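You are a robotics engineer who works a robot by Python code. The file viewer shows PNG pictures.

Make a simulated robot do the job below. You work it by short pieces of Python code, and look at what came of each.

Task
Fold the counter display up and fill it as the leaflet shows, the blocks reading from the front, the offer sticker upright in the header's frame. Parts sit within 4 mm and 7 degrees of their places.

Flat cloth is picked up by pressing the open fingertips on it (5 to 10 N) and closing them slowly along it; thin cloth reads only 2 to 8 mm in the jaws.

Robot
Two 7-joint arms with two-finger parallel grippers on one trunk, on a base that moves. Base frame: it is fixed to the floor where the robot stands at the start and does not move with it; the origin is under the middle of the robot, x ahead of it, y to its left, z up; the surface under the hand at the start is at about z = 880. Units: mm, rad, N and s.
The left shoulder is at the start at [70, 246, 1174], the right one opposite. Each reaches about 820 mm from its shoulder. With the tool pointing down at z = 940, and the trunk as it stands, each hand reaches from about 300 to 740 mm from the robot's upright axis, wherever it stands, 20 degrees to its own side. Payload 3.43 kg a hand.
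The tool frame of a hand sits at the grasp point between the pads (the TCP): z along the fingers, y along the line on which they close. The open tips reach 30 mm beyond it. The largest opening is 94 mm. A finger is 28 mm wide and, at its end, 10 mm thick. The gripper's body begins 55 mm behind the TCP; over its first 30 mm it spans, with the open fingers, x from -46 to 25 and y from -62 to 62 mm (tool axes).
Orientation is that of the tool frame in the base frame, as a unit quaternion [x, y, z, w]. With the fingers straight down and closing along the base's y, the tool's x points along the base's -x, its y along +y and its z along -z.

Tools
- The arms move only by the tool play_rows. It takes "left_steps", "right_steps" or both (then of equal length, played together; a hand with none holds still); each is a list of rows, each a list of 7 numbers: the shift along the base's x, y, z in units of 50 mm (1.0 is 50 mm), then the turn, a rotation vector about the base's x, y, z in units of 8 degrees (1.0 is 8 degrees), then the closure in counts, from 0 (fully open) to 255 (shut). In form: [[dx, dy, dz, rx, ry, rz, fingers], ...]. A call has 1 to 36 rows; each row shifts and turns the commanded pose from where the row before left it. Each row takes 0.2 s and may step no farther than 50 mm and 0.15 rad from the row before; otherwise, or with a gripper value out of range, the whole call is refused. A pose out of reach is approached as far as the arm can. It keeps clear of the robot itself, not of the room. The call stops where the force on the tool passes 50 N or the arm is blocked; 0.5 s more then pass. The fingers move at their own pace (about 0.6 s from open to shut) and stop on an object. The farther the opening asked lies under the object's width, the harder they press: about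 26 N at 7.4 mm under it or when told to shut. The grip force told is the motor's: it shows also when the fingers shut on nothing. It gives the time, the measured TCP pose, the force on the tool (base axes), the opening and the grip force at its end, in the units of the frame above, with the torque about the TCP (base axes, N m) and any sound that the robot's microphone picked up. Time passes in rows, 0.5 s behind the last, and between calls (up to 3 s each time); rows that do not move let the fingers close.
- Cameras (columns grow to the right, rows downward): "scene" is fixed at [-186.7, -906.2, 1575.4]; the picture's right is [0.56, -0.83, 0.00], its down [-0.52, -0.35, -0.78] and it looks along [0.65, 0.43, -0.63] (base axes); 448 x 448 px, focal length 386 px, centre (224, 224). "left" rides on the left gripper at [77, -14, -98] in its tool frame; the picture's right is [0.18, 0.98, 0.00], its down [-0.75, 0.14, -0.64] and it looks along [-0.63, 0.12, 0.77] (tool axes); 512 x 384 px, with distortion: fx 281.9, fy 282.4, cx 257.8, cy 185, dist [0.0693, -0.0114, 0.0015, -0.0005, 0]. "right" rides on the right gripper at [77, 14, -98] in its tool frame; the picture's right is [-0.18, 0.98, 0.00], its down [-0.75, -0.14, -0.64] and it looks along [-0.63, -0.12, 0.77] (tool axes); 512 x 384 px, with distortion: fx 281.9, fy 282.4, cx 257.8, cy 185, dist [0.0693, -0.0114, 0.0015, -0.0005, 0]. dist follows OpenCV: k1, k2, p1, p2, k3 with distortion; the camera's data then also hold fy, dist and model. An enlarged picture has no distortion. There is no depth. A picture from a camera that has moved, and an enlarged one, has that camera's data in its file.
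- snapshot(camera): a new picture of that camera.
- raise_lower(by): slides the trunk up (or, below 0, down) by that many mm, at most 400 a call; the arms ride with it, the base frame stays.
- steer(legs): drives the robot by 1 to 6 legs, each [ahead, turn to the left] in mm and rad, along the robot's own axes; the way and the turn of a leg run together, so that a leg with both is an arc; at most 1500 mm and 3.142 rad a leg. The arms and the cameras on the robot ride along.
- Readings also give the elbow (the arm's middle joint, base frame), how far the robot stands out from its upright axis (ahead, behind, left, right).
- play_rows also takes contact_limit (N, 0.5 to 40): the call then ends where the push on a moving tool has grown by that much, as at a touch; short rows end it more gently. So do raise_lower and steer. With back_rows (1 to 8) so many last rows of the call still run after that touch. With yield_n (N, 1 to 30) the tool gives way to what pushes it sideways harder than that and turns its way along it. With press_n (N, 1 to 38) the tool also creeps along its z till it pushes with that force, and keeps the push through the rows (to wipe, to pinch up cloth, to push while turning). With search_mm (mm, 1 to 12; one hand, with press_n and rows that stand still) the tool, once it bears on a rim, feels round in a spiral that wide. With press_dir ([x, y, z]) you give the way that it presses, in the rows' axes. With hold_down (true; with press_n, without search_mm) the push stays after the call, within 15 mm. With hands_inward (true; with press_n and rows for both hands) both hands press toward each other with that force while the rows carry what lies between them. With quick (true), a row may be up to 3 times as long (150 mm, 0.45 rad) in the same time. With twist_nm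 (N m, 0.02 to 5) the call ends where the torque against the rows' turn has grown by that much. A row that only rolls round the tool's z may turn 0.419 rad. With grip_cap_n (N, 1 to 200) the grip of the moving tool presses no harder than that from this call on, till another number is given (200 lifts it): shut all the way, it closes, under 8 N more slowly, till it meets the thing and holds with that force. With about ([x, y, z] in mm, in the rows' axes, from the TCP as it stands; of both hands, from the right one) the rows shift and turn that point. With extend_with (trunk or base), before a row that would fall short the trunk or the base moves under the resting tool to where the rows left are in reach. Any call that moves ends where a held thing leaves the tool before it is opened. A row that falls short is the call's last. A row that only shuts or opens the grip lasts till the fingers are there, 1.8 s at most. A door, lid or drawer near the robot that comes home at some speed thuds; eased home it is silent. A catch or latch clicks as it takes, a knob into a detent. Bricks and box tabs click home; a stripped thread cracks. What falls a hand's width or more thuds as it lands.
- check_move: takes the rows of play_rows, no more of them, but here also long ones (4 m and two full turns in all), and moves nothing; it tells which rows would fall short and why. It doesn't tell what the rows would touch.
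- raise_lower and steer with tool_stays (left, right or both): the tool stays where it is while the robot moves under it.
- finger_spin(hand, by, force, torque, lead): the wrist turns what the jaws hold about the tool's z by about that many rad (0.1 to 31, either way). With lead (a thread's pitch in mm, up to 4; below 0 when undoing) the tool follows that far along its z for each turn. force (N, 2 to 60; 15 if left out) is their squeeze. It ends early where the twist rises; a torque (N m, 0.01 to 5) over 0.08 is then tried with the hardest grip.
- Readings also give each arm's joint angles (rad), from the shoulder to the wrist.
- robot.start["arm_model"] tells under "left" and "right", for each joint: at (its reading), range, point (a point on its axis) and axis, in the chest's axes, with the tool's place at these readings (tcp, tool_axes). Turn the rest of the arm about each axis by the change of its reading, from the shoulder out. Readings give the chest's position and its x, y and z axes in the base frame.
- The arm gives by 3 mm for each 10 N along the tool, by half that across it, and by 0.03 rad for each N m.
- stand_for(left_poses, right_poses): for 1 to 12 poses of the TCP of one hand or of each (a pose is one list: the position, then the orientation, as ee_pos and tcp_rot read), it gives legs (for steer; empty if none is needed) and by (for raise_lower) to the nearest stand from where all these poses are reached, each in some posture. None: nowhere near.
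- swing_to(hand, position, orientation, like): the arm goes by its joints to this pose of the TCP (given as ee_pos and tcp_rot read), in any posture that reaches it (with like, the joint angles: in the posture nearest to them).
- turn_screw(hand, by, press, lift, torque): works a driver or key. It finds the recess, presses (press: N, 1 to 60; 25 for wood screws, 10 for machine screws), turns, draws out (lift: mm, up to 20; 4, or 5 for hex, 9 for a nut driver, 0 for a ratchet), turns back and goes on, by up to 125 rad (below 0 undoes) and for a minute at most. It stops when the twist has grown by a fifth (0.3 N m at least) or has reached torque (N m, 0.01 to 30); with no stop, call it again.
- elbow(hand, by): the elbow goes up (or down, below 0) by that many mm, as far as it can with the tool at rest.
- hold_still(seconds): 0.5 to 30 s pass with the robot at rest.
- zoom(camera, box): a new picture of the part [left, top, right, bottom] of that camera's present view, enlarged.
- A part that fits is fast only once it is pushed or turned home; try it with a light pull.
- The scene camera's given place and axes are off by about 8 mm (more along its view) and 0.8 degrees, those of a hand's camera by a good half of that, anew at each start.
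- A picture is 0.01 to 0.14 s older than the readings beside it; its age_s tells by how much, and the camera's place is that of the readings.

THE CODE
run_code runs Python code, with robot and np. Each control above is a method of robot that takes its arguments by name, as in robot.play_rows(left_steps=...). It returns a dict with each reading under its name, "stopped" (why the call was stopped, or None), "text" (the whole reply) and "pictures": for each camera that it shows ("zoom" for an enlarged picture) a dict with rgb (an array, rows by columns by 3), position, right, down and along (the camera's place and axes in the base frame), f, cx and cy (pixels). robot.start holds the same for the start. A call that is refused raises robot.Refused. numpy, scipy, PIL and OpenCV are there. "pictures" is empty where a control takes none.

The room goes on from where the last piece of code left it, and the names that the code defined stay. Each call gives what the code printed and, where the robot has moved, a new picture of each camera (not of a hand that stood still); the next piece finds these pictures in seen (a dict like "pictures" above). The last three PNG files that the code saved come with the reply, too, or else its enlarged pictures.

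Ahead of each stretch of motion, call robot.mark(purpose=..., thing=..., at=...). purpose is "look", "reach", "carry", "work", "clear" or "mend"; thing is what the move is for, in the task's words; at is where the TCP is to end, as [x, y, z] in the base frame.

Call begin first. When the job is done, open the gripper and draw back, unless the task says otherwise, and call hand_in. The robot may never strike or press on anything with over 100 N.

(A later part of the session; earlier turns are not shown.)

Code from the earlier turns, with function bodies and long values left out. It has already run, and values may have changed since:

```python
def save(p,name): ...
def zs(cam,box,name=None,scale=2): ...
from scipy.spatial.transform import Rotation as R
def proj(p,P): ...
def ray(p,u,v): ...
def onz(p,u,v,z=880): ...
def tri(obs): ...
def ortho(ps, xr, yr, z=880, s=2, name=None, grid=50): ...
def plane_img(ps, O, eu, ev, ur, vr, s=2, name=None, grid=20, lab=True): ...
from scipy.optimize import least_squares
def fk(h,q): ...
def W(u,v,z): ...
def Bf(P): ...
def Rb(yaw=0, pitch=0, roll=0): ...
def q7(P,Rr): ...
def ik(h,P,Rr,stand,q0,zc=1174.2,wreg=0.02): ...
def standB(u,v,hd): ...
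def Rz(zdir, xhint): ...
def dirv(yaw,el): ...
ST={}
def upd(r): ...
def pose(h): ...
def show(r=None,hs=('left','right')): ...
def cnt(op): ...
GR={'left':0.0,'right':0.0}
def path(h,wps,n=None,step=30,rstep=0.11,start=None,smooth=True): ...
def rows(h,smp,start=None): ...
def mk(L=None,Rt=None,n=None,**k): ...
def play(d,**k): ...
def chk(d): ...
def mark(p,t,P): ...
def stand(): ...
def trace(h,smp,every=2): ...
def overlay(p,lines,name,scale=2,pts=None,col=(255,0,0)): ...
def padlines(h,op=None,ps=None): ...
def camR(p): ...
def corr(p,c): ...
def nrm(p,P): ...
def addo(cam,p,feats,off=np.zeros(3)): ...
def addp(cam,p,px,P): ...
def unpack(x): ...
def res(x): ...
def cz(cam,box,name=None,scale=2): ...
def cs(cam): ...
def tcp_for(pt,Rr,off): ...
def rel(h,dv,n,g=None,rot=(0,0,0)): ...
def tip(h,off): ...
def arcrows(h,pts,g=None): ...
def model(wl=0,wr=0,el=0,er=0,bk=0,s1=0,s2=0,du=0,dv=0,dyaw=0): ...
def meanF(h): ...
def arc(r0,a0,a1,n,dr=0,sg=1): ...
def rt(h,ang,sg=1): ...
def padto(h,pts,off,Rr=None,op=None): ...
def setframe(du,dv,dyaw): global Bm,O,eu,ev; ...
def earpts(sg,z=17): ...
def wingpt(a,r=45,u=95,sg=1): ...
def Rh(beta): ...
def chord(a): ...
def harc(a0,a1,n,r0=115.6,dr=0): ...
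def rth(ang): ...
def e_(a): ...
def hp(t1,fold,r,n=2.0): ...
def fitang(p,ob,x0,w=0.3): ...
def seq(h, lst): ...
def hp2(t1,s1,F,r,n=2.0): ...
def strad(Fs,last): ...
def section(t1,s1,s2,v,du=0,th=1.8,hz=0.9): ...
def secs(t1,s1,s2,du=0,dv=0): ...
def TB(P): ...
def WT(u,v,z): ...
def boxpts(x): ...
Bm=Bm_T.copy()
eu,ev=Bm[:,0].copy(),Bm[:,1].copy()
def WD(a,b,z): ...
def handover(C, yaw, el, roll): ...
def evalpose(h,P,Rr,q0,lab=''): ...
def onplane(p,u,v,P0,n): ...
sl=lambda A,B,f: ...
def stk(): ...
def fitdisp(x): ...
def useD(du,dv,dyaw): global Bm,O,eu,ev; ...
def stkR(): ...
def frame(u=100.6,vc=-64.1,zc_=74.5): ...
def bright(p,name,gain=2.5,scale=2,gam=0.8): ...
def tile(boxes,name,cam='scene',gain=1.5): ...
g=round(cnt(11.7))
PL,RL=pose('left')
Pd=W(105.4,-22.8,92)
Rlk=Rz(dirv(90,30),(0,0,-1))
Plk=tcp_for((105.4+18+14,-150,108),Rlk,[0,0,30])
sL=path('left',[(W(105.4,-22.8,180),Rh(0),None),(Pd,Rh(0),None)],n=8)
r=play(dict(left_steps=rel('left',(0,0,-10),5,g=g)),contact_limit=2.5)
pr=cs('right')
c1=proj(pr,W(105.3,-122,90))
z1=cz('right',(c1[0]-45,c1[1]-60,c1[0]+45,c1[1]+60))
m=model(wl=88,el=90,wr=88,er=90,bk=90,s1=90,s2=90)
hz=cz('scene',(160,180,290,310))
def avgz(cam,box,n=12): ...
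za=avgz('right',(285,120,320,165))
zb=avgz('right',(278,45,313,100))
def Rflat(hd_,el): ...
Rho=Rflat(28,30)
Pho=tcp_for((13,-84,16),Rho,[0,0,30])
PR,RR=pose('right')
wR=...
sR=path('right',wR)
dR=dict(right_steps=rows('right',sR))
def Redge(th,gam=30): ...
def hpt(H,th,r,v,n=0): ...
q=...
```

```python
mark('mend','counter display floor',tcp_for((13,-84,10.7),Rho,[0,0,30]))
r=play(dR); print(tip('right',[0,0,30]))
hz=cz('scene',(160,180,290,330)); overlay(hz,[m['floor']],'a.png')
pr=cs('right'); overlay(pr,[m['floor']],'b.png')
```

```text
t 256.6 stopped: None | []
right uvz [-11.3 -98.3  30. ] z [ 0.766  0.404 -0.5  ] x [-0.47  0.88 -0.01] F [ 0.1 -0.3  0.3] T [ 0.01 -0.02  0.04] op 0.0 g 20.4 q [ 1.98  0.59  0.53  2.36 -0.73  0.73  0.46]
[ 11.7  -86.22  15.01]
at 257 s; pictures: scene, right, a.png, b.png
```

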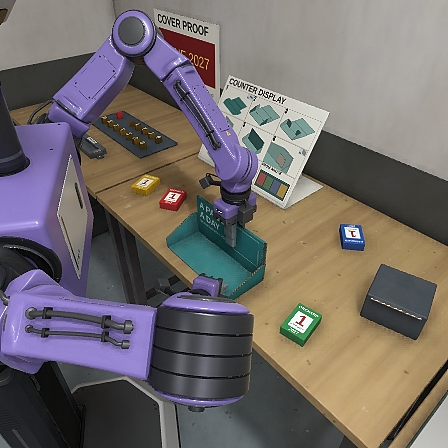

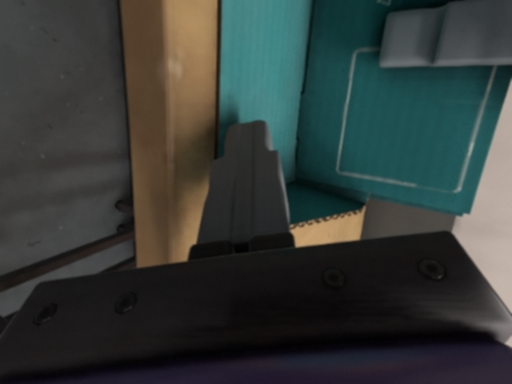

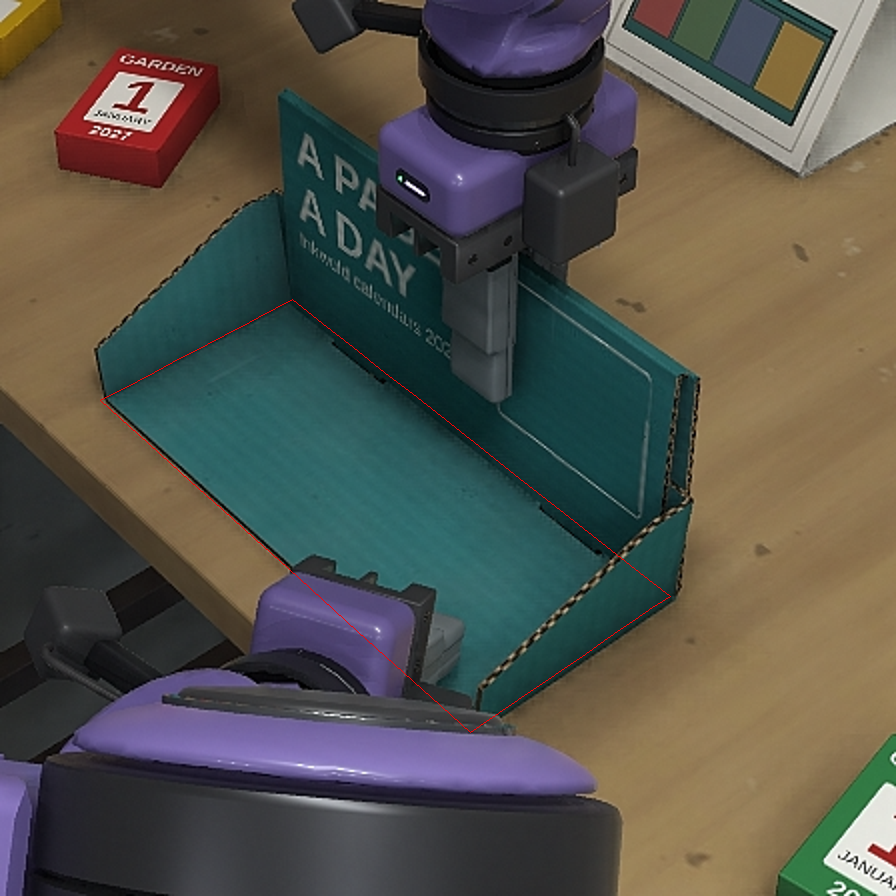

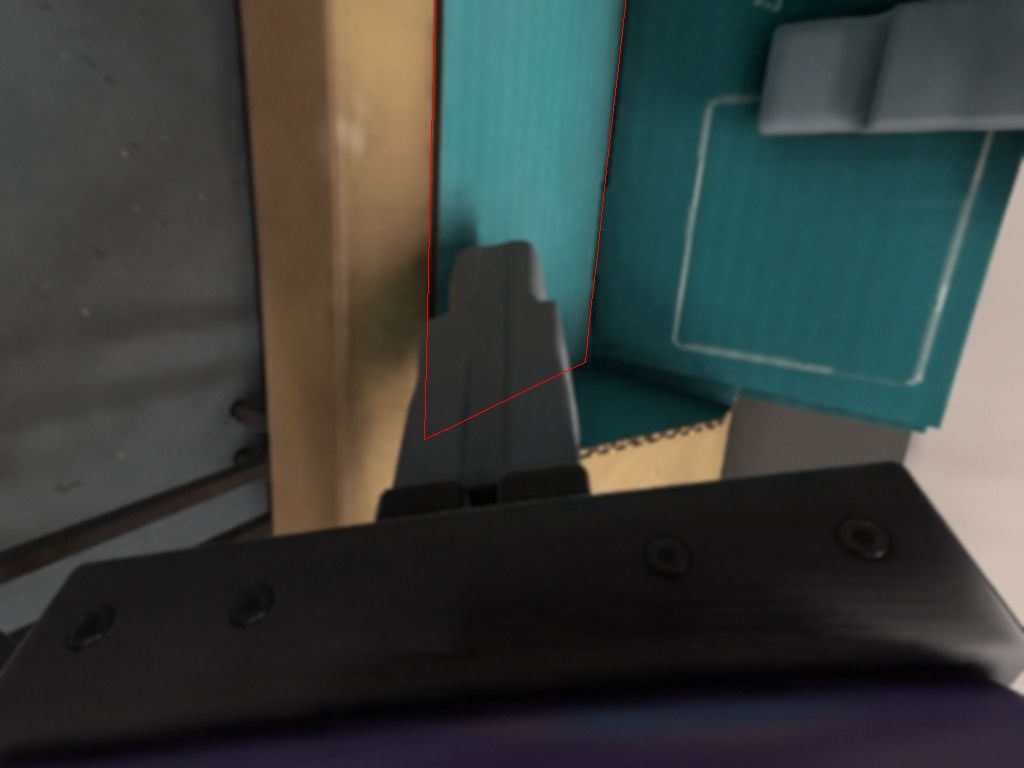

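```python
r=play(dict(right_steps=rel('right',(5,0.5,-2),2)))
r=play(dict(right_steps=rel('right',(0,0,0),6)),press_n=12,press_dir=[0,0,-1],hold_down=True); print(tip('right',[0,0,30]))
PL,RL=pose('left')
mark('mend','counter display header',W(115,10,172))
lst=[(W(108,-23,88),Rh(0),26),(W(110.5,-23,90),Rh(0),40),(W(113,-23,94),Rh(0),54),(W(115,-23,108),Rh(0),60),(W(116,-21,135),Rh(0),60),(W(116,-12,160),Rh(0),60),(W(116,10,175),Rh(0),60)]
r=play(dict(left_steps=seq('left',lst))); show(None,['right'])
hz=cz('scene',(160,175,290,305),'a.png')
pr=cs('right'); overlay(pr,[],'b.png'); pl=cs('left'); overlay(pl,[],'c.png')
```

```text
t 257.4 stopped: None | []
right uvz [ -6.  -96.3  29.6] z [ 0.766  0.406 -0.499] x [-0.47  0.88 -0.01] F [-0.1  0.1  0.3] T [-0.01  0.03  0.  ] op 0.0 g 20.6 q [ 1.98  0.58  0.54  2.34 -0.72  0.73  0.46]
t 258.8 stopped: None | ['left_mean force: [0.88, -0.4, -0.1]', 'right_mean force: [-0.49, -0.18, 6.62]']
right uvz [ -6.  -97.2  23.7] z [ 0.769  0.408 -0.491] x [-0.47  0.88 -0.01] F [-0.2 -1.2 10.3] T [ 0.11 -0.2   0.01] op 0.0 g 20.6 q [ 1.94  0.58  0.55  2.33 -0.76  0.74  0.46]
[ 17.08 -84.95   8.96]
t 261.5 stopped: None | []
left uvz [117.2   9.7 175. ] z [ 0.004  0.002 -1.   ] x [-0.  1.  0.] F [ 0.2  0.1 -0.5] T [-0.01 -0.02  0.  ] op 59.5 g 0.0 q [ 2.6   0.38  0.62  1.94 -0.37 -1.23  0.12]
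right uvz [ -6.  -97.1  23.5] z [ 0.772  0.407 -0.487] x [-0.47  0.88 -0.01] F [-0.5 -0.4 13.3] T [ 0.13 -0.22 -0.01] op 0.0 g 20.9 q [ 1.95  0.59  0.55  2.33 -0.76  0.74  0.46]
at 262 s; pictures: scene, right, left, a.png, b.png, c.png
```

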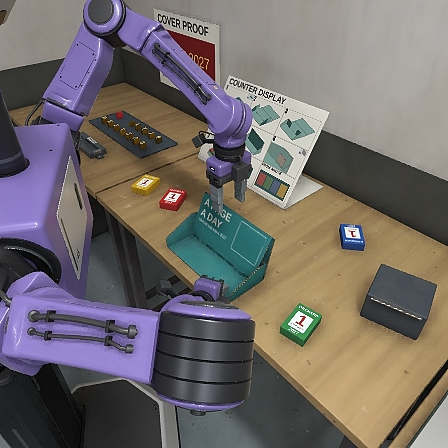

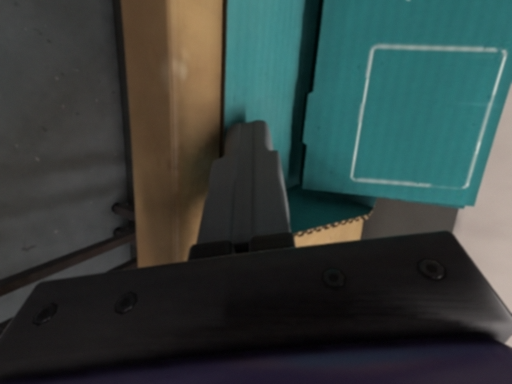

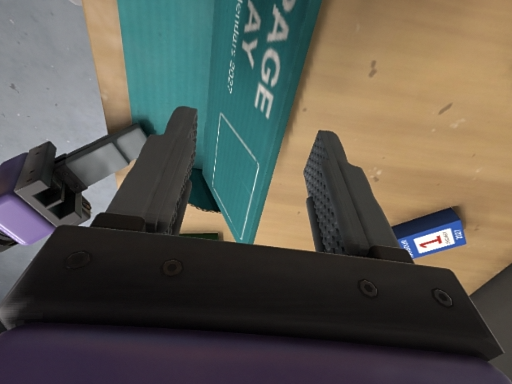

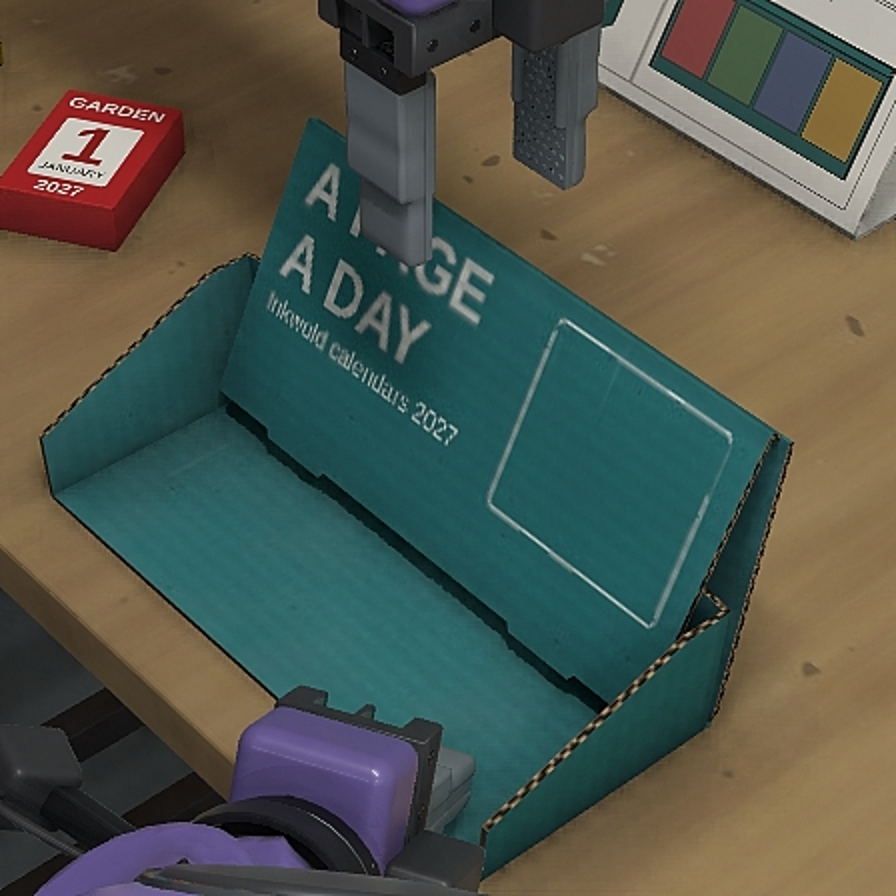

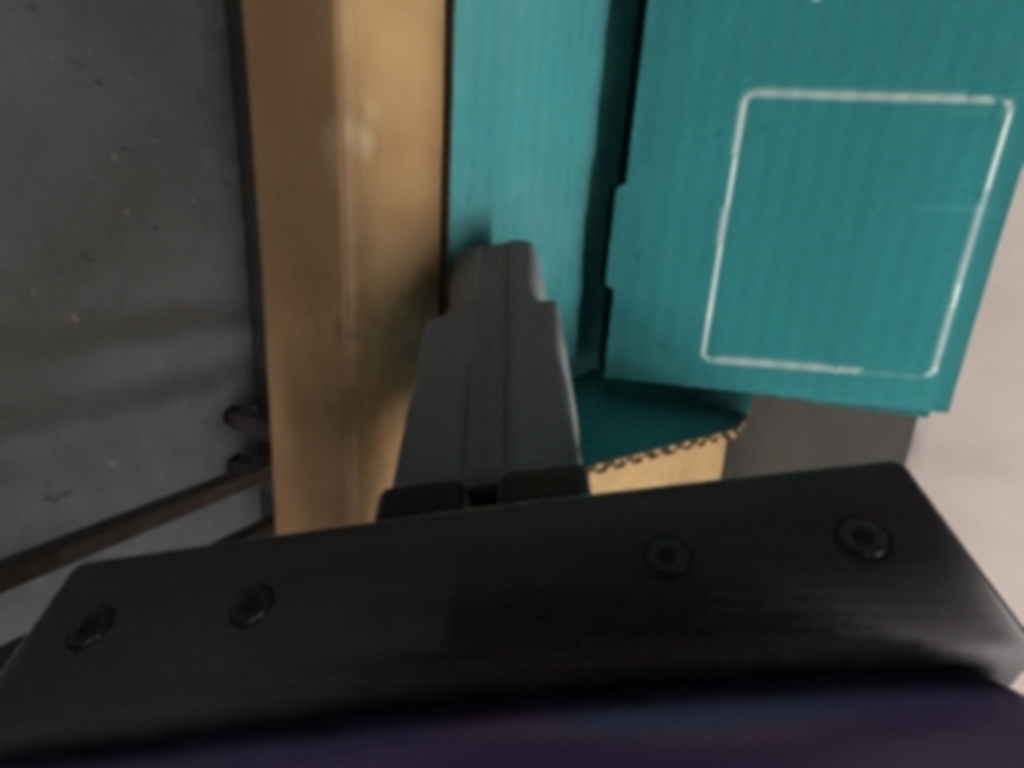

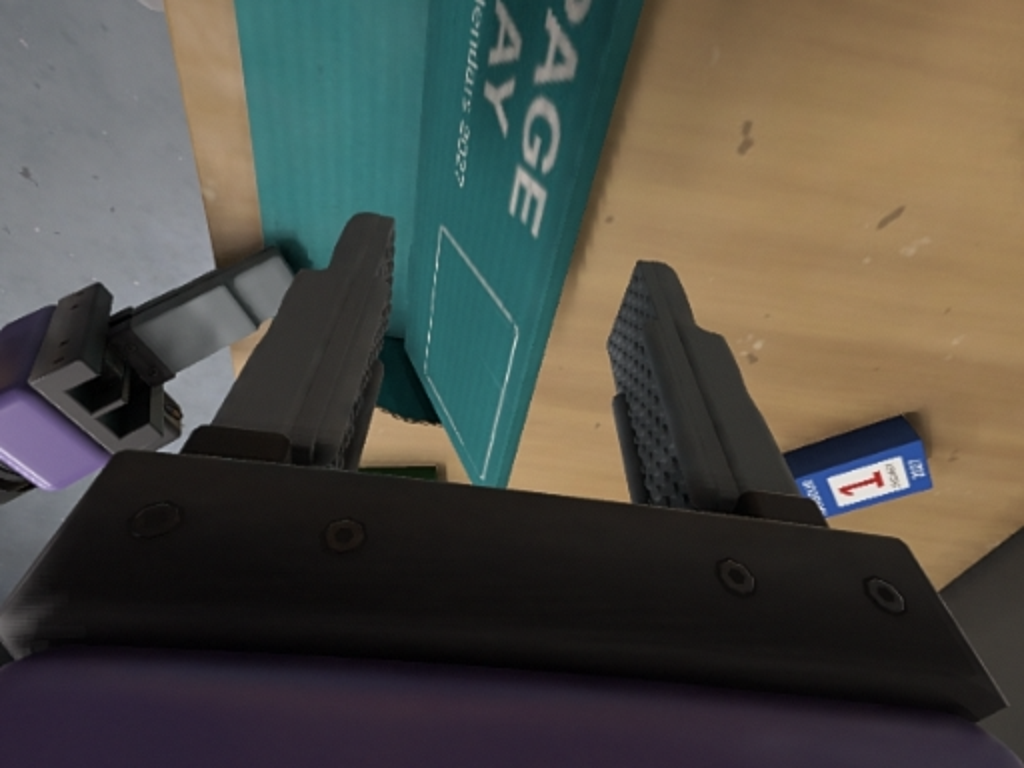

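```python
def fitdisp(x):
    m=model(wl=85,el=90,wr=85,er=90,bk=x[3],s1=x[4],s2=x[5],du=x[0],dv=x[1],dyaw=x[2])
    P=[m['floor'][0],m['head'][0],m['head'][3],m['head'][1],m['back'][2],m['floor'][2]]
    o=(proj(hz,np.array(P))*2-np.array([(54,495),(313,122),(774,436),(223,394),(792,444),(712,718)])).ravel()
    o2=(proj(pr,np.array([m['head'][2]]))*2-np.array([(605,377)])).ravel()
    return list(o)+list(o2*0.5)+[(x[4]-80)*0.1]
s=least_squares(fitdisp,[1,-1,0,77,85,80]); xs=s.x; print(np.round(xs,1),np.round(s.fun,1))
m=model(wl=85,el=90,wr=85,er=90,bk=xs[3],s1=xs[4],s2=xs[5],du=xs[0],dv=xs[1],dyaw=xs[2])
for k in('back','head'): print(k,np.round(Bf(m[k][:4]),1))
th0=270-xs[3]-xs[4]-xs[5]; H0=Bf(m['head'][0])[[0,2]]; print(th0,H0)
Re=Redge(th0)
Ppre=tcp_for(hpt(H0,th0,43,115),Re,[0,0,30])-Re.apply([0,0,34])
PL,RL=pose('left')
wL=[(W(118,110,180),sl(RL,Re,0.45),30),(Ppre-Re.apply([0,0,15])+[0,0,12],sl(RL,Re,0.9),14),(Ppre,Re,11)]
sL=path('left',wL); trace('left',sL,3)
for a_,ra,g_ in sL: print(np.round(Bf(a_+ra.apply([0,0,30]))),np.round(Bf(a_+ra.apply([77,-14,-98]))))
dL=dict(left_steps=rows('left',sL)); r=chk(dL)
```

```text
[ 2.7 -0.9 -0.1 77.1 82.  85.2] [ 0.9 -0.2 -3.2 -0.4 -1.2  2.2 -0.1 -4.   3.5 -2.  -0.4  2.5 -0.4  0.8
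  0.2]
back [[ 110.7  124.8    1.8]
 [ 137.2  124.7  117.3]
 [ 136.8 -126.9  117.3]
 [ 110.4 -126.8    1.8]]
head [[ 130.6  120.4  119.8]
 [  80.5  117.5   15.6]
 [  80.2 -119.5   15.6]
 [ 130.3 -122.6  119.8]]
25.685530861424027 [130.64350421 119.80124245]
0 [116.  32. 177.] err 0.0 marg 0.36 [ 2.61  0.57  0.63  2.04 -0.47 -1.2   0.15] elb [ 45. 349. 498.] d 380
3 [117.  93. 180.] err 0.0 marg 0.29 [ 2.54  1.21  0.73  2.23 -0.69 -1.33  0.21] elb [ 50. 485. 380.] d 331
6 [123. 149. 168.] err 0.0 marg 0.23 [ 2.38  1.72  0.87  2.28 -0.69 -1.43  0.05] elb [-14. 551. 264.] d 316
9 [129. 183. 127.] err 0.0 marg 0.30 [ 2.29  2.    0.79  2.22 -0.59 -1.36 -0.29] elb [-76. 565. 210.] d 334
10 [126. 170. 110.] err 0.0 marg 0.31 [ 2.31  2.02  0.67  2.2  -0.57 -1.24 -0.42] elb [-78. 564. 203.] d 339
[116.  29. 148.] [104. 118. 268.]
[114.  48. 150.] [105. 147. 262.]
[113.  66. 151.] [106. 175. 254.]
[113.  82. 152.] [107. 200. 245.]
[114.  97. 154.] [108. 223. 235.]
[115. 113. 152.] [110. 246. 221.]
[117. 131. 145.] [111. 269. 202.]
[120. 146. 135.] [113. 289. 178.]
[122. 157. 123.] [113. 303. 153.]
[123. 159. 111.] [112. 307. 128.]
[119. 144.  96.] [106. 294. 100.]
11 rows: every row is in reach
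at 262 s; pictures: scene
```

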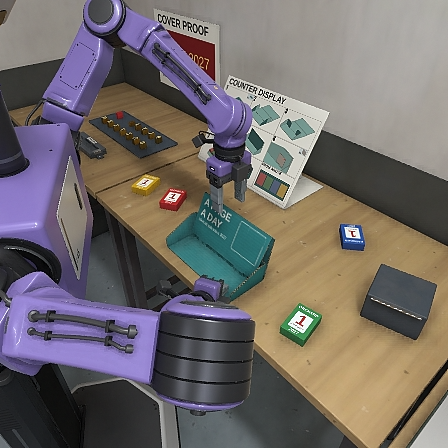

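```python
mark('mend','counter display header',Ppre)
r=play(dL); print(tip('left',[0,0,30]))
pl=cs('left'); c1=proj(pl,W(*hpt(H0,th0,43,120))); print(c1)
zl=cz('left',(c1[0]-75,c1[1]-70,c1[0]+75,c1[1]+80)); overlay(zl,[m['back'],m['head'],m['wingL']]+padlines('left'),'b.png')
hz=cz('scene',(150,160,250,260),'a.png')
```

```text
t 264.5 stopped: None | []
left uvz [126.7 171.  108.4] z [-0.218 -0.868 -0.446] x [-0.37  0.5  -0.78] F [ 0.  -0.4  0. ] T [ 0.01 -0.03 -0.03] op 10.7 g 0.1 q [ 2.64  2.28  0.5   2.19 -0.7  -1.55 -0.17]
[120.2  145.    95.02]
[253.96898968 115.04242623]
at 265 s; pictures: scene, left, b.png, a.png
```

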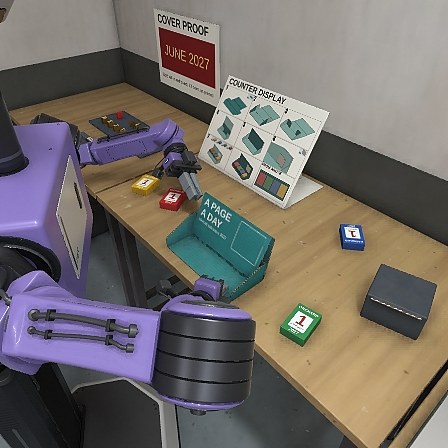

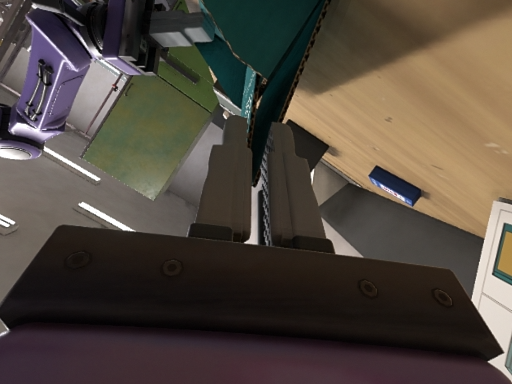

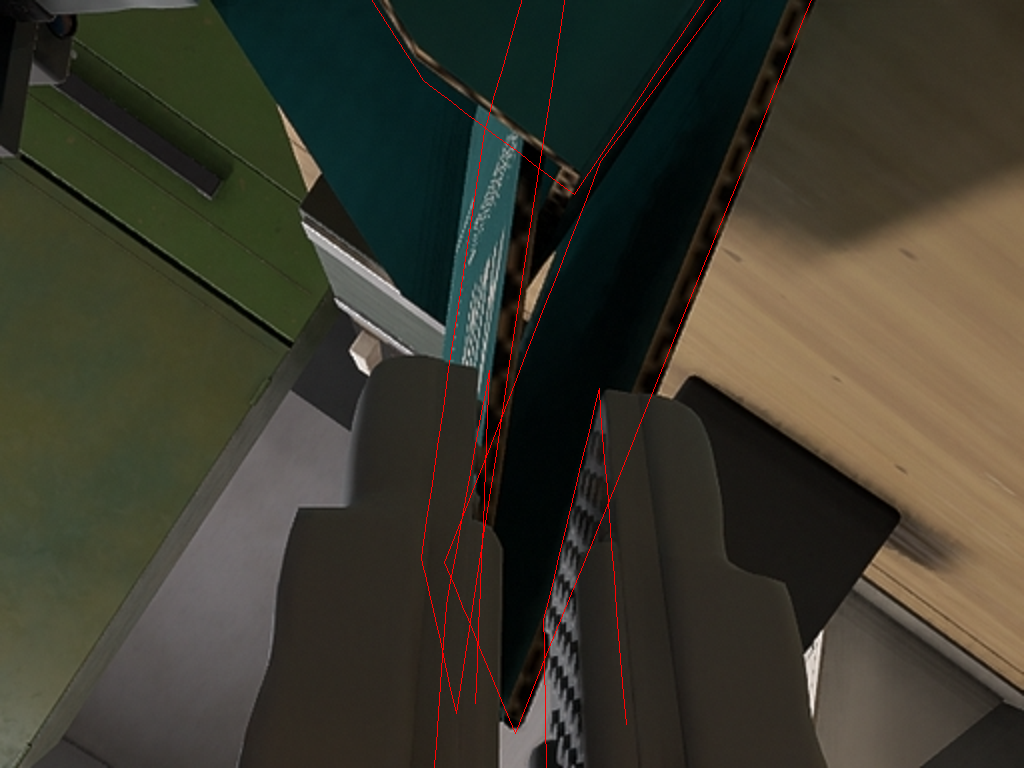

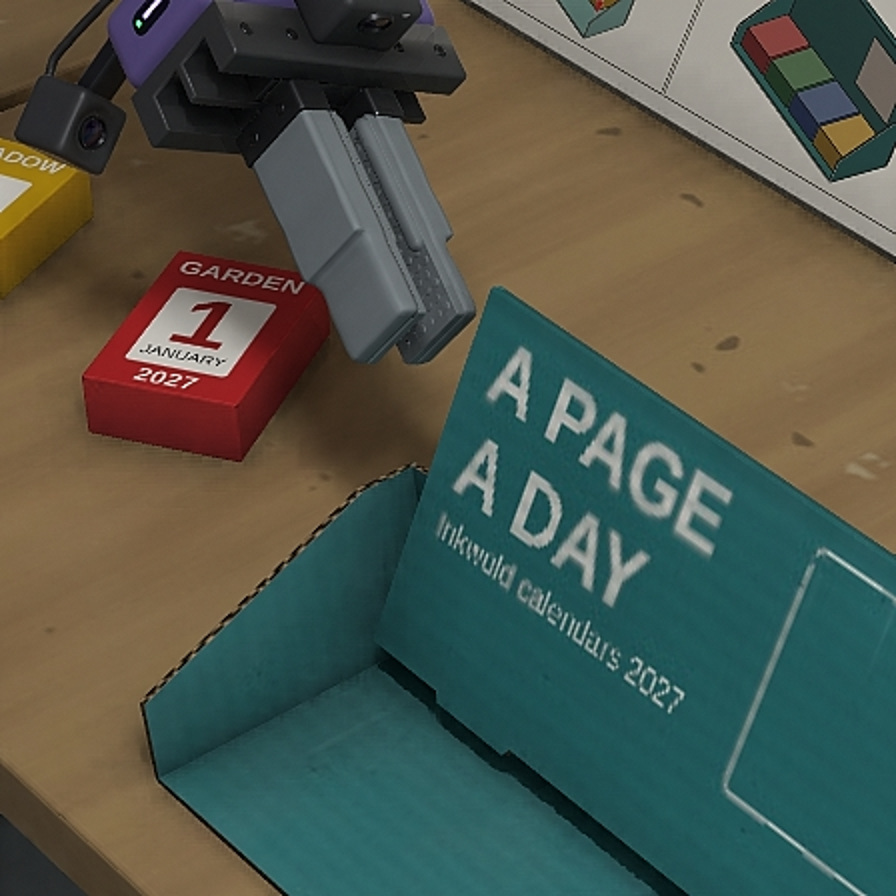

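```python
PL,RL=pose('left')
def rn(P):
    x=Bf(P); t=np.radians(th0); d_=np.array([x[0]-H0[0],x[2]-H0[1]])
    return np.round([d_@[-np.sin(t),-np.cos(t)],d_@[-np.cos(t),np.sin(t)],x[1]],1)
for nm,pts,v in(('head outer',((520,150),(490,400)),119.5),('head inner',((543,160),(513,400)),119.5),('back inner',((790,0),(640,390),(512,690)),124.8),('back outer',((812,0),(660,395)),124.8),('wall top corner',((580,178),(412,50)),126.5)):
    print(nm,[rn(onplane(zl,x/2,y/2,W(0,v,0),ev)) for x,y in pts])
for x in(-14,14):
    print('finger',x,[rn(PL+RL.apply([x,y,30])) for y in(-5.4,5.4,15.4)])
```

```text
head outer [array([ 65.6,   2.6, 119.5]), array([ 37.5,   1.7, 119.5])]
head inner [array([ 65. ,  -0.2, 119.5]), array([ 37.9,  -1. , 119.5])]
back inner [array([ 85.4, -24.2, 124.8]), array([ 41.2, -14.9, 124.8]), array([  4.6,  -5.8, 124.8])]
back outer [array([ 85.8, -26.6, 124.8]), array([ 41. , -17.3, 124.8])]
wall top corner [array([ 62.5,  -4.1, 126.5]), array([ 72.3,  16. , 126.5])]
finger -14 [array([ 14.7,   4.1, 138.1]), array([ 14.7,  -6.7, 138. ]), array([ 14.7, -16.7, 138. ])]
finger 14 [array([ 39.,   4., 152.]), array([ 39. ,  -6.8, 151.9]), array([ 39. , -16.8, 151.9])]
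at 265 s; pictures: none, as the robot has not moved
```

```python
Re=Redge(th0,25); gl=GR['left']; op=ST['left_opening']
P1=tcp_for(hpt(H0,th0,43.5,137,n=-1.8+op/2),Re,[0,0,30])
mark('mend','counter display header',tcp_for(hpt(H0,th0,44,114,n=-1.8+op/2),Re,[0,0,30]))
r=play(dict(left_steps=rows('left',path('left',[(P1,Re,None)],n=3))+[[0,0,0,0,0,0,gl]]*2))
PL,RL=pose('left')
for x in(-14,14): print('finger',x,[rn(PL+RL.apply([x,y,30])) for y in(-op/2,op/2,op/2+10)])
zl=cz('left',(190,50,340,200)); overlay(zl,padlines('left'),'b.png')
hz=cz('scene',(175,180,225,230),'a.png')
```

```text
t 265.6 stopped: None | ['left_mean force: [-0.12, -0.45, -0.01]', 'right_mean force: [-0.11, -0.46, 12.26]']
left uvz [113.6 165.2  95.6] z [-0.185 -0.904 -0.386] x [-0.39  0.43 -0.82] F [ 0.2 -0.3  0.3] T [0.   0.   0.02] op 10.7 g 0.0 q [ 2.54  2.33  0.5   2.23 -0.73 -1.42 -0.29]
finger -14 [array([ 29.4,  10.2, 132.1]), array([ 29.4,  -0.5, 132.1]), array([ 29.3, -10.5, 132.1])]
finger 14 [array([ 54.7,  10.2, 144.1]), array([ 54.7,  -0.5, 144.1]), array([ 54.7, -10.5, 144.1])]
at 266 s; pictures: scene, left, b.png, a.png
```

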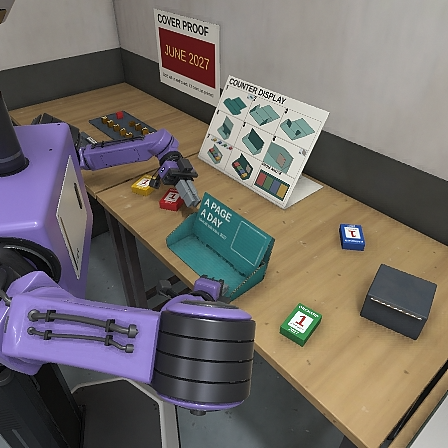

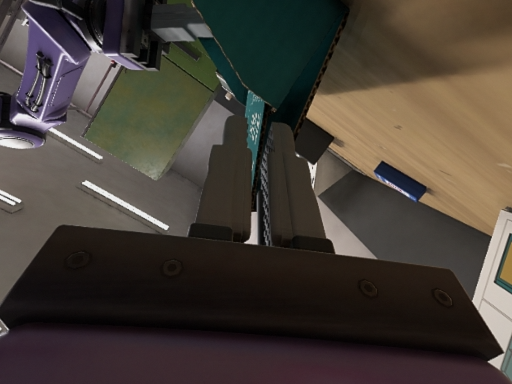

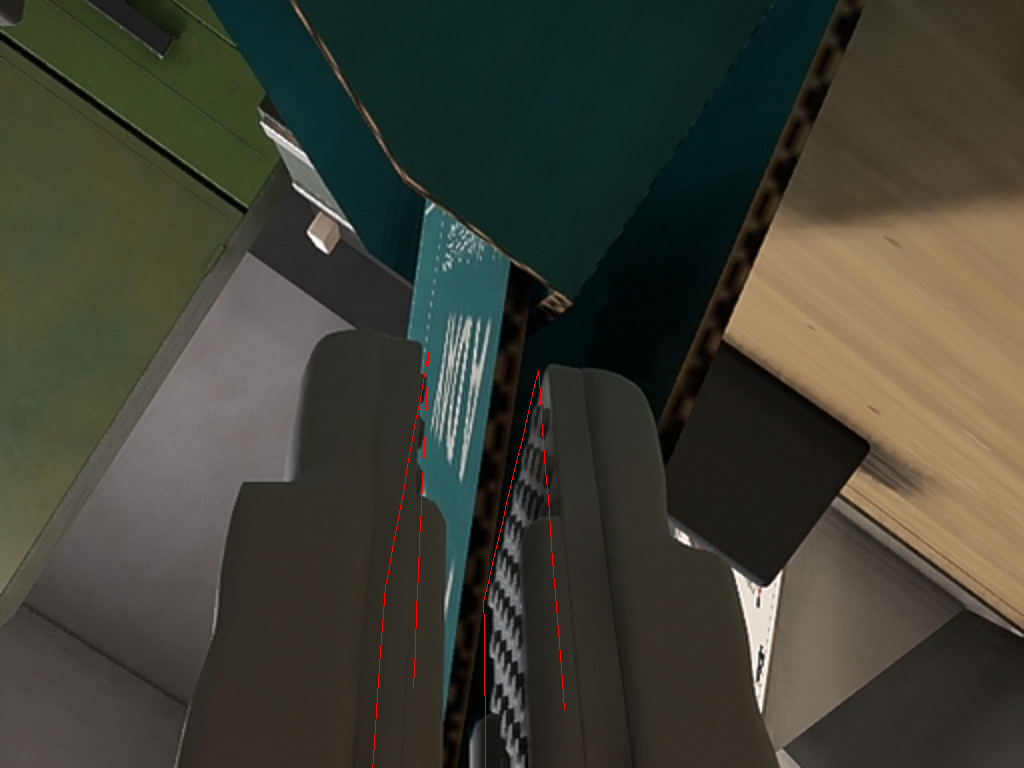

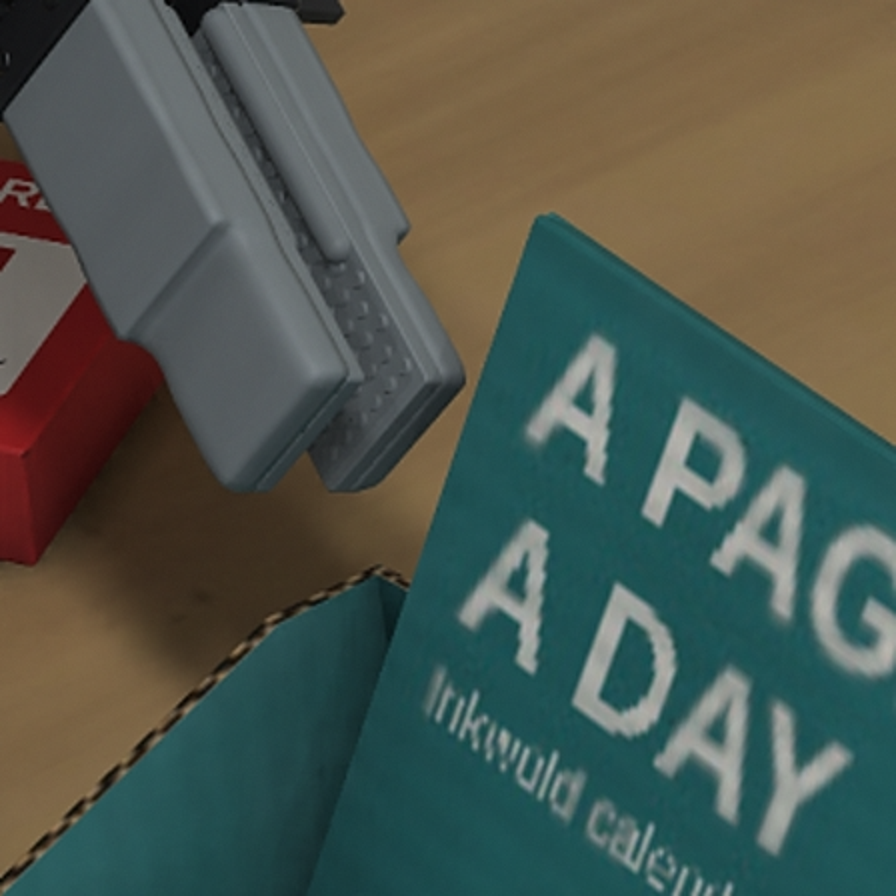

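```python
t=np.radians(th0); er=np.array([-np.sin(t),0,-np.cos(t)]); en=np.array([-np.cos(t),0,np.sin(t)])
r=play(dict(left_steps=rel('left',er*2.2-en*1.3+np.array([0,-4,0]),2)+rel('left',(0,-20,0),8)+[[0,0,0,0,0,0,gl]]*2),contact_limit=4)
PL,RL=pose('left')
for x in(-14,14): print('finger',x,[rn(PL+RL.apply([x,y,30])) for y in(-op/2,op/2,op/2+10)])
zl=cz('left',(190,50,340,200),'b.png')
hz=cz('scene',(175,180,225,230),'a.png')
```

```text
t 267.8 stopped: stopped in row 8 (left hand): the force on the tool changed by as much as was asked; the commanded pose now lies on the row's line, as far along as the tool got | []
left uvz [114.7 152.2  92.8] z [-0.188 -0.903 -0.387] x [-0.39  0.43 -0.81] F [-0.3 -0.1  0.5] T [ 0.01 -0.02 -0.02] op 10.7 g 0.0 q [ 2.54  2.26  0.46  2.23 -0.75 -1.32 -0.33]
finger -14 [array([ 31.5,   8.1, 119.1]), array([ 31.5,  -2.6, 119.1]), array([ 31.5, -12.6, 119.1])]
finger 14 [array([ 56.8,   8.1, 131.2]), array([ 56.8,  -2.6, 131.1]), array([ 56.8, -12.6, 131.1])]
at 268 s; pictures: scene, left, b.png, a.png
```

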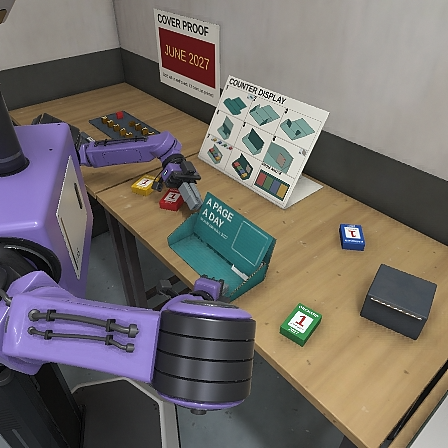

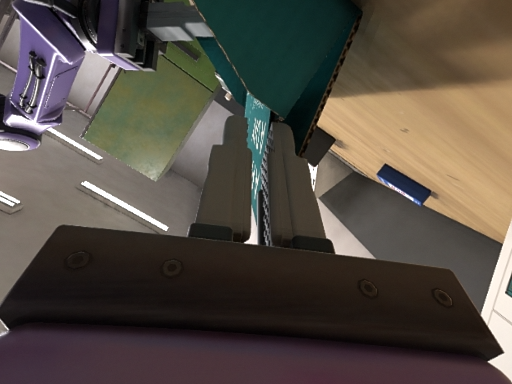

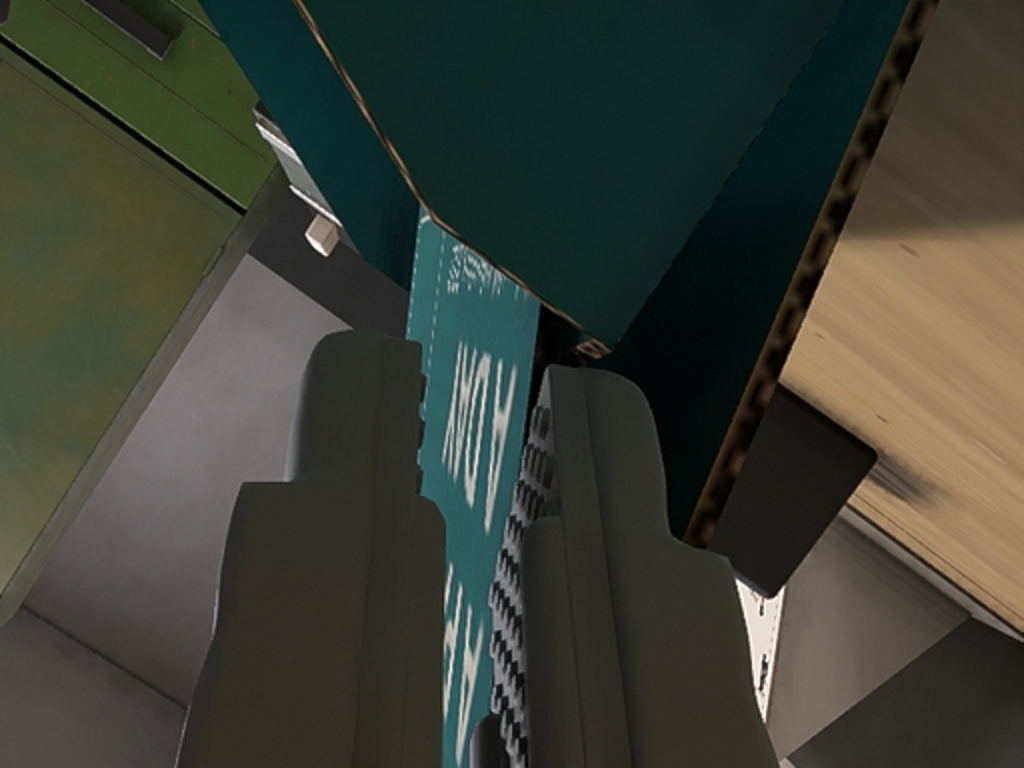

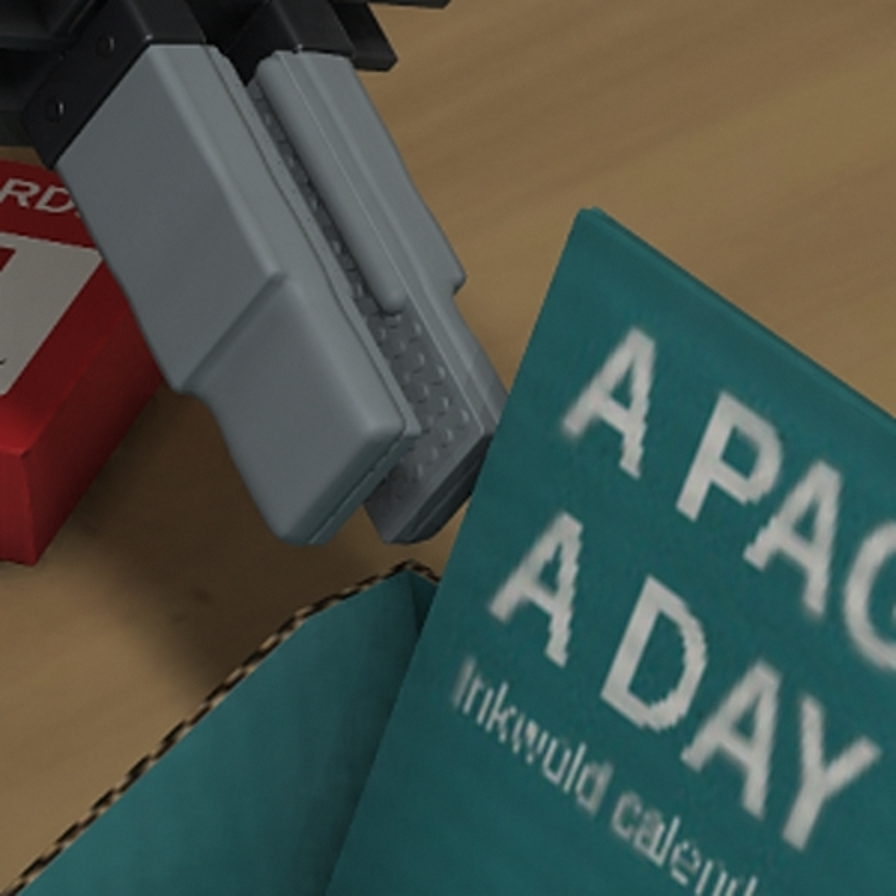

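```python
hz=cz('scene',(160,175,290,305),'a.png')
h2=cz('scene',(220,250,275,300),'b.png')
pr=cs('right'); overlay(pr,[],'c.png'); show()
```

```text
left uvz [114.7 152.2  92.8] z [-0.188 -0.903 -0.387] x [-0.39  0.43 -0.81] F [-0.3 -0.1  0.5] T [ 0.01 -0.02 -0.02] op 10.7 g 0.0 q [ 2.54  2.26  0.46  2.23 -0.75 -1.32 -0.33]
right uvz [ -5.5 -97.3  23.5] z [ 0.774  0.405 -0.486] x [-0.47  0.88 -0.01] F [-0.5 -1.7 12. ] T [ 0.08 -0.27 -0.1 ] op 0.0 g 20.4 q [ 1.94  0.59  0.55  2.33 -0.76  0.74  0.46]
at 268 s; pictures: a.png, b.png, c.png
```

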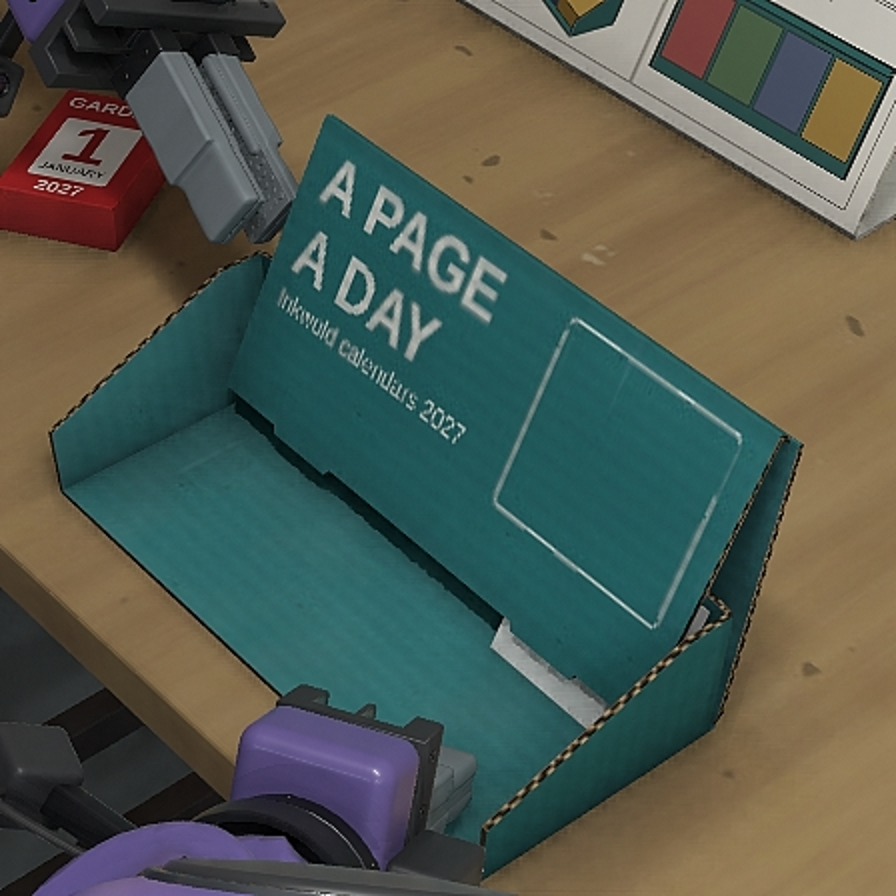

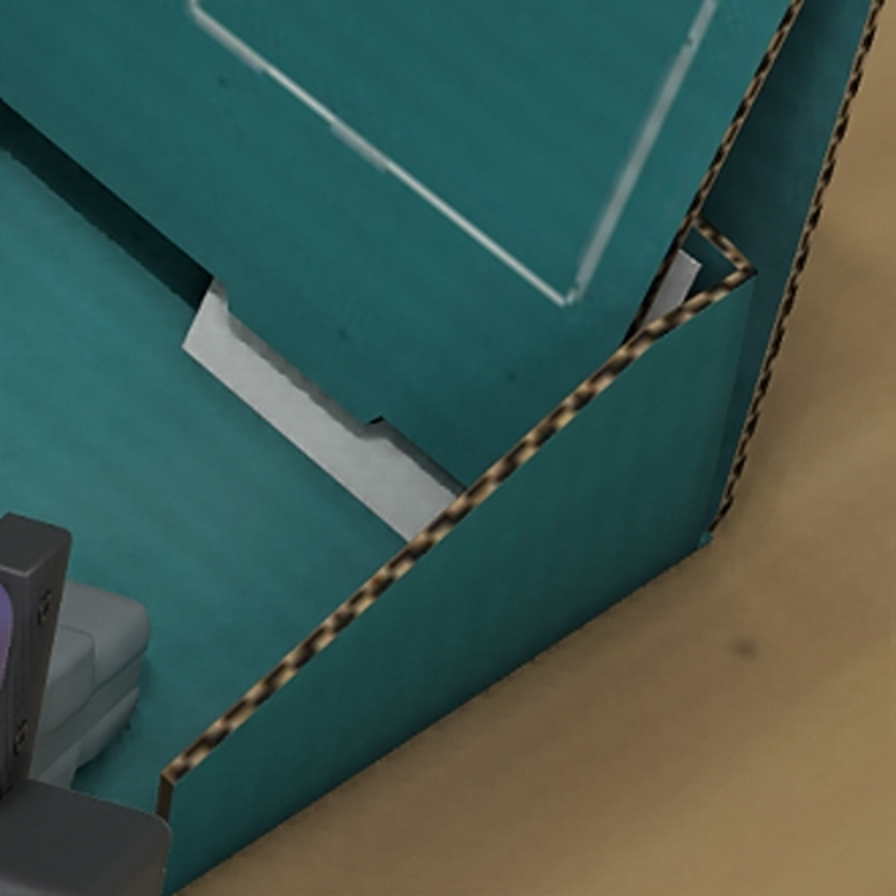

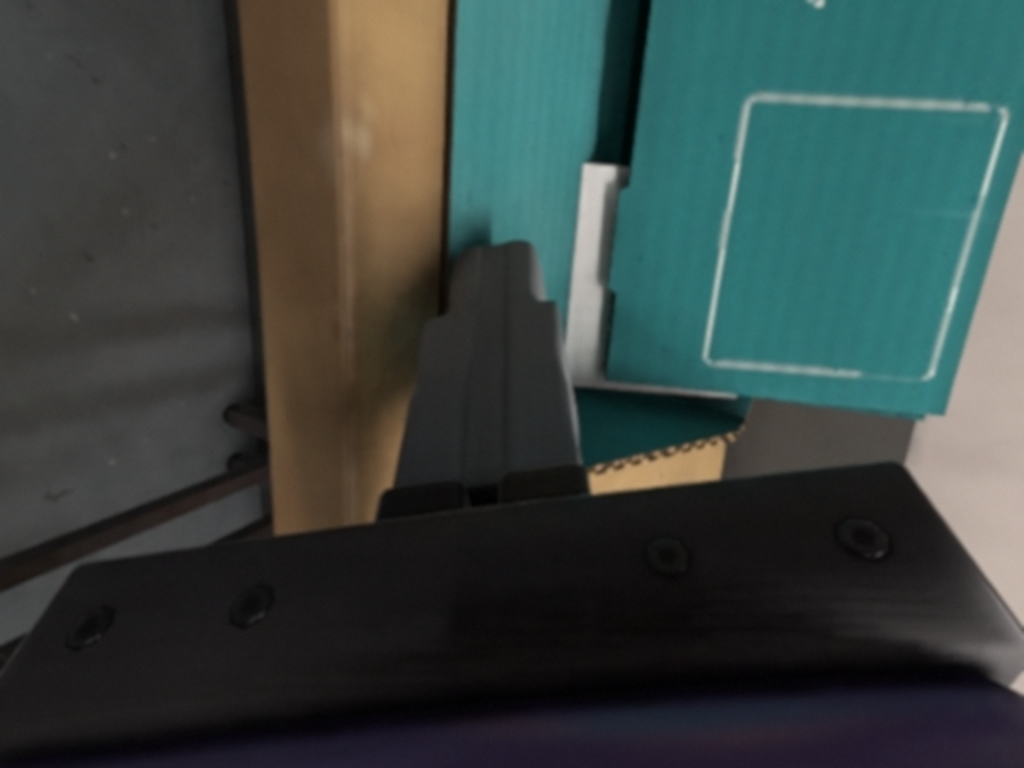

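```python
def fitdisp(x):
    m=model(wl=85,el=90,wr=85,er=90,bk=x[3],s1=x[4],s2=x[5],du=x[0],dv=x[1],dyaw=x[2])
    P=[m['floor'][0],m['head'][0],m['head'][3],m['head'][1],m['back'][2],m['floor'][2]]
    o=(proj(hz,np.array(P))*2-np.array([(64,489),(330,117),(783,436),(230,388),(802,447),(719,720)])).ravel()
    o2=(proj(pr,np.array([m['head'][2]]))*2-np.array([(608,378)])).ravel()
    return list(o)+list(o2*0.5)+[(x[4]-80)*0.1]
s=least_squares(fitdisp,xs); xs=s.x; print(np.round(xs,1),np.round(s.fun,1))
m=model(wl=85,el=90,wr=85,er=90,bk=xs[3],s1=xs[4],s2=xs[5],du=xs[0],dv=xs[1],dyaw=xs[2])
for k in('back','head'): print(k,np.round(Bf(m[k][:4]),1),[rn(p) for p in m[k][:2]])
for nm,pts,v in(('head outer',((541,305),(533,380)),118),('back inner',((915,0),(690,535)),123),('back outer',((937,0),(712,545)),123),('wall top corner',((612,352),(428,213)),124.5)):
    print(nm,[rn(onplane(zl,x/2,y/2,W(0,v,0),ev)) for x,y in pts])
overlay(zl,[m['back'],m['head'],m['wingL']]+padlines('left'),'b.png')
h3=cz('scene',(175,180,225,230)); overlay(h3,[m['back'],m['head'],m['wingL']]+padlines('left'),'a.png')
```

```text
[ 5.7 -1.1 -1.1 76.7 74.6 91.1] [ 2.2  0.3 -3.5 -0.2 -0.3  1.5  0.3 -3.7  2.4 -2.9 -1.6  2.6 -1.4  2.1
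 -0.5]
back [[ 115.8  122.7    1.8]
 [ 143.1  122.2  117.1]
 [ 138.5 -129.4  117.1]
 [ 111.1 -128.9    1.8]] [array([112.8, -37.8, 122.7]), array([ -3. , -12.4, 122.2])]
head [[ 136.9  118.   120.5]
 [  83.2  116.    18.1]
 [  78.8 -121.    18.1]
 [ 132.4 -125.   120.5]] [array([ -3.3,  -5.4, 118. ]), array([112.2,  -1.3, 116. ])]
head outer [array([ 61.4,  -3. , 118. ]), array([ 53.8,  -3.5, 118. ])]
back inner [array([ 95.4, -33.4, 123. ]), array([ 40.9, -22. , 123. ])]
back outer [array([ 95.8, -35.6, 123. ]), array([ 40.2, -24.5, 123. ])]
wall top corner [array([ 58. , -10.1, 124.5]), array([ 68. ,  10.2, 124.5])]
at 268 s; pictures: b.png, a.png
```

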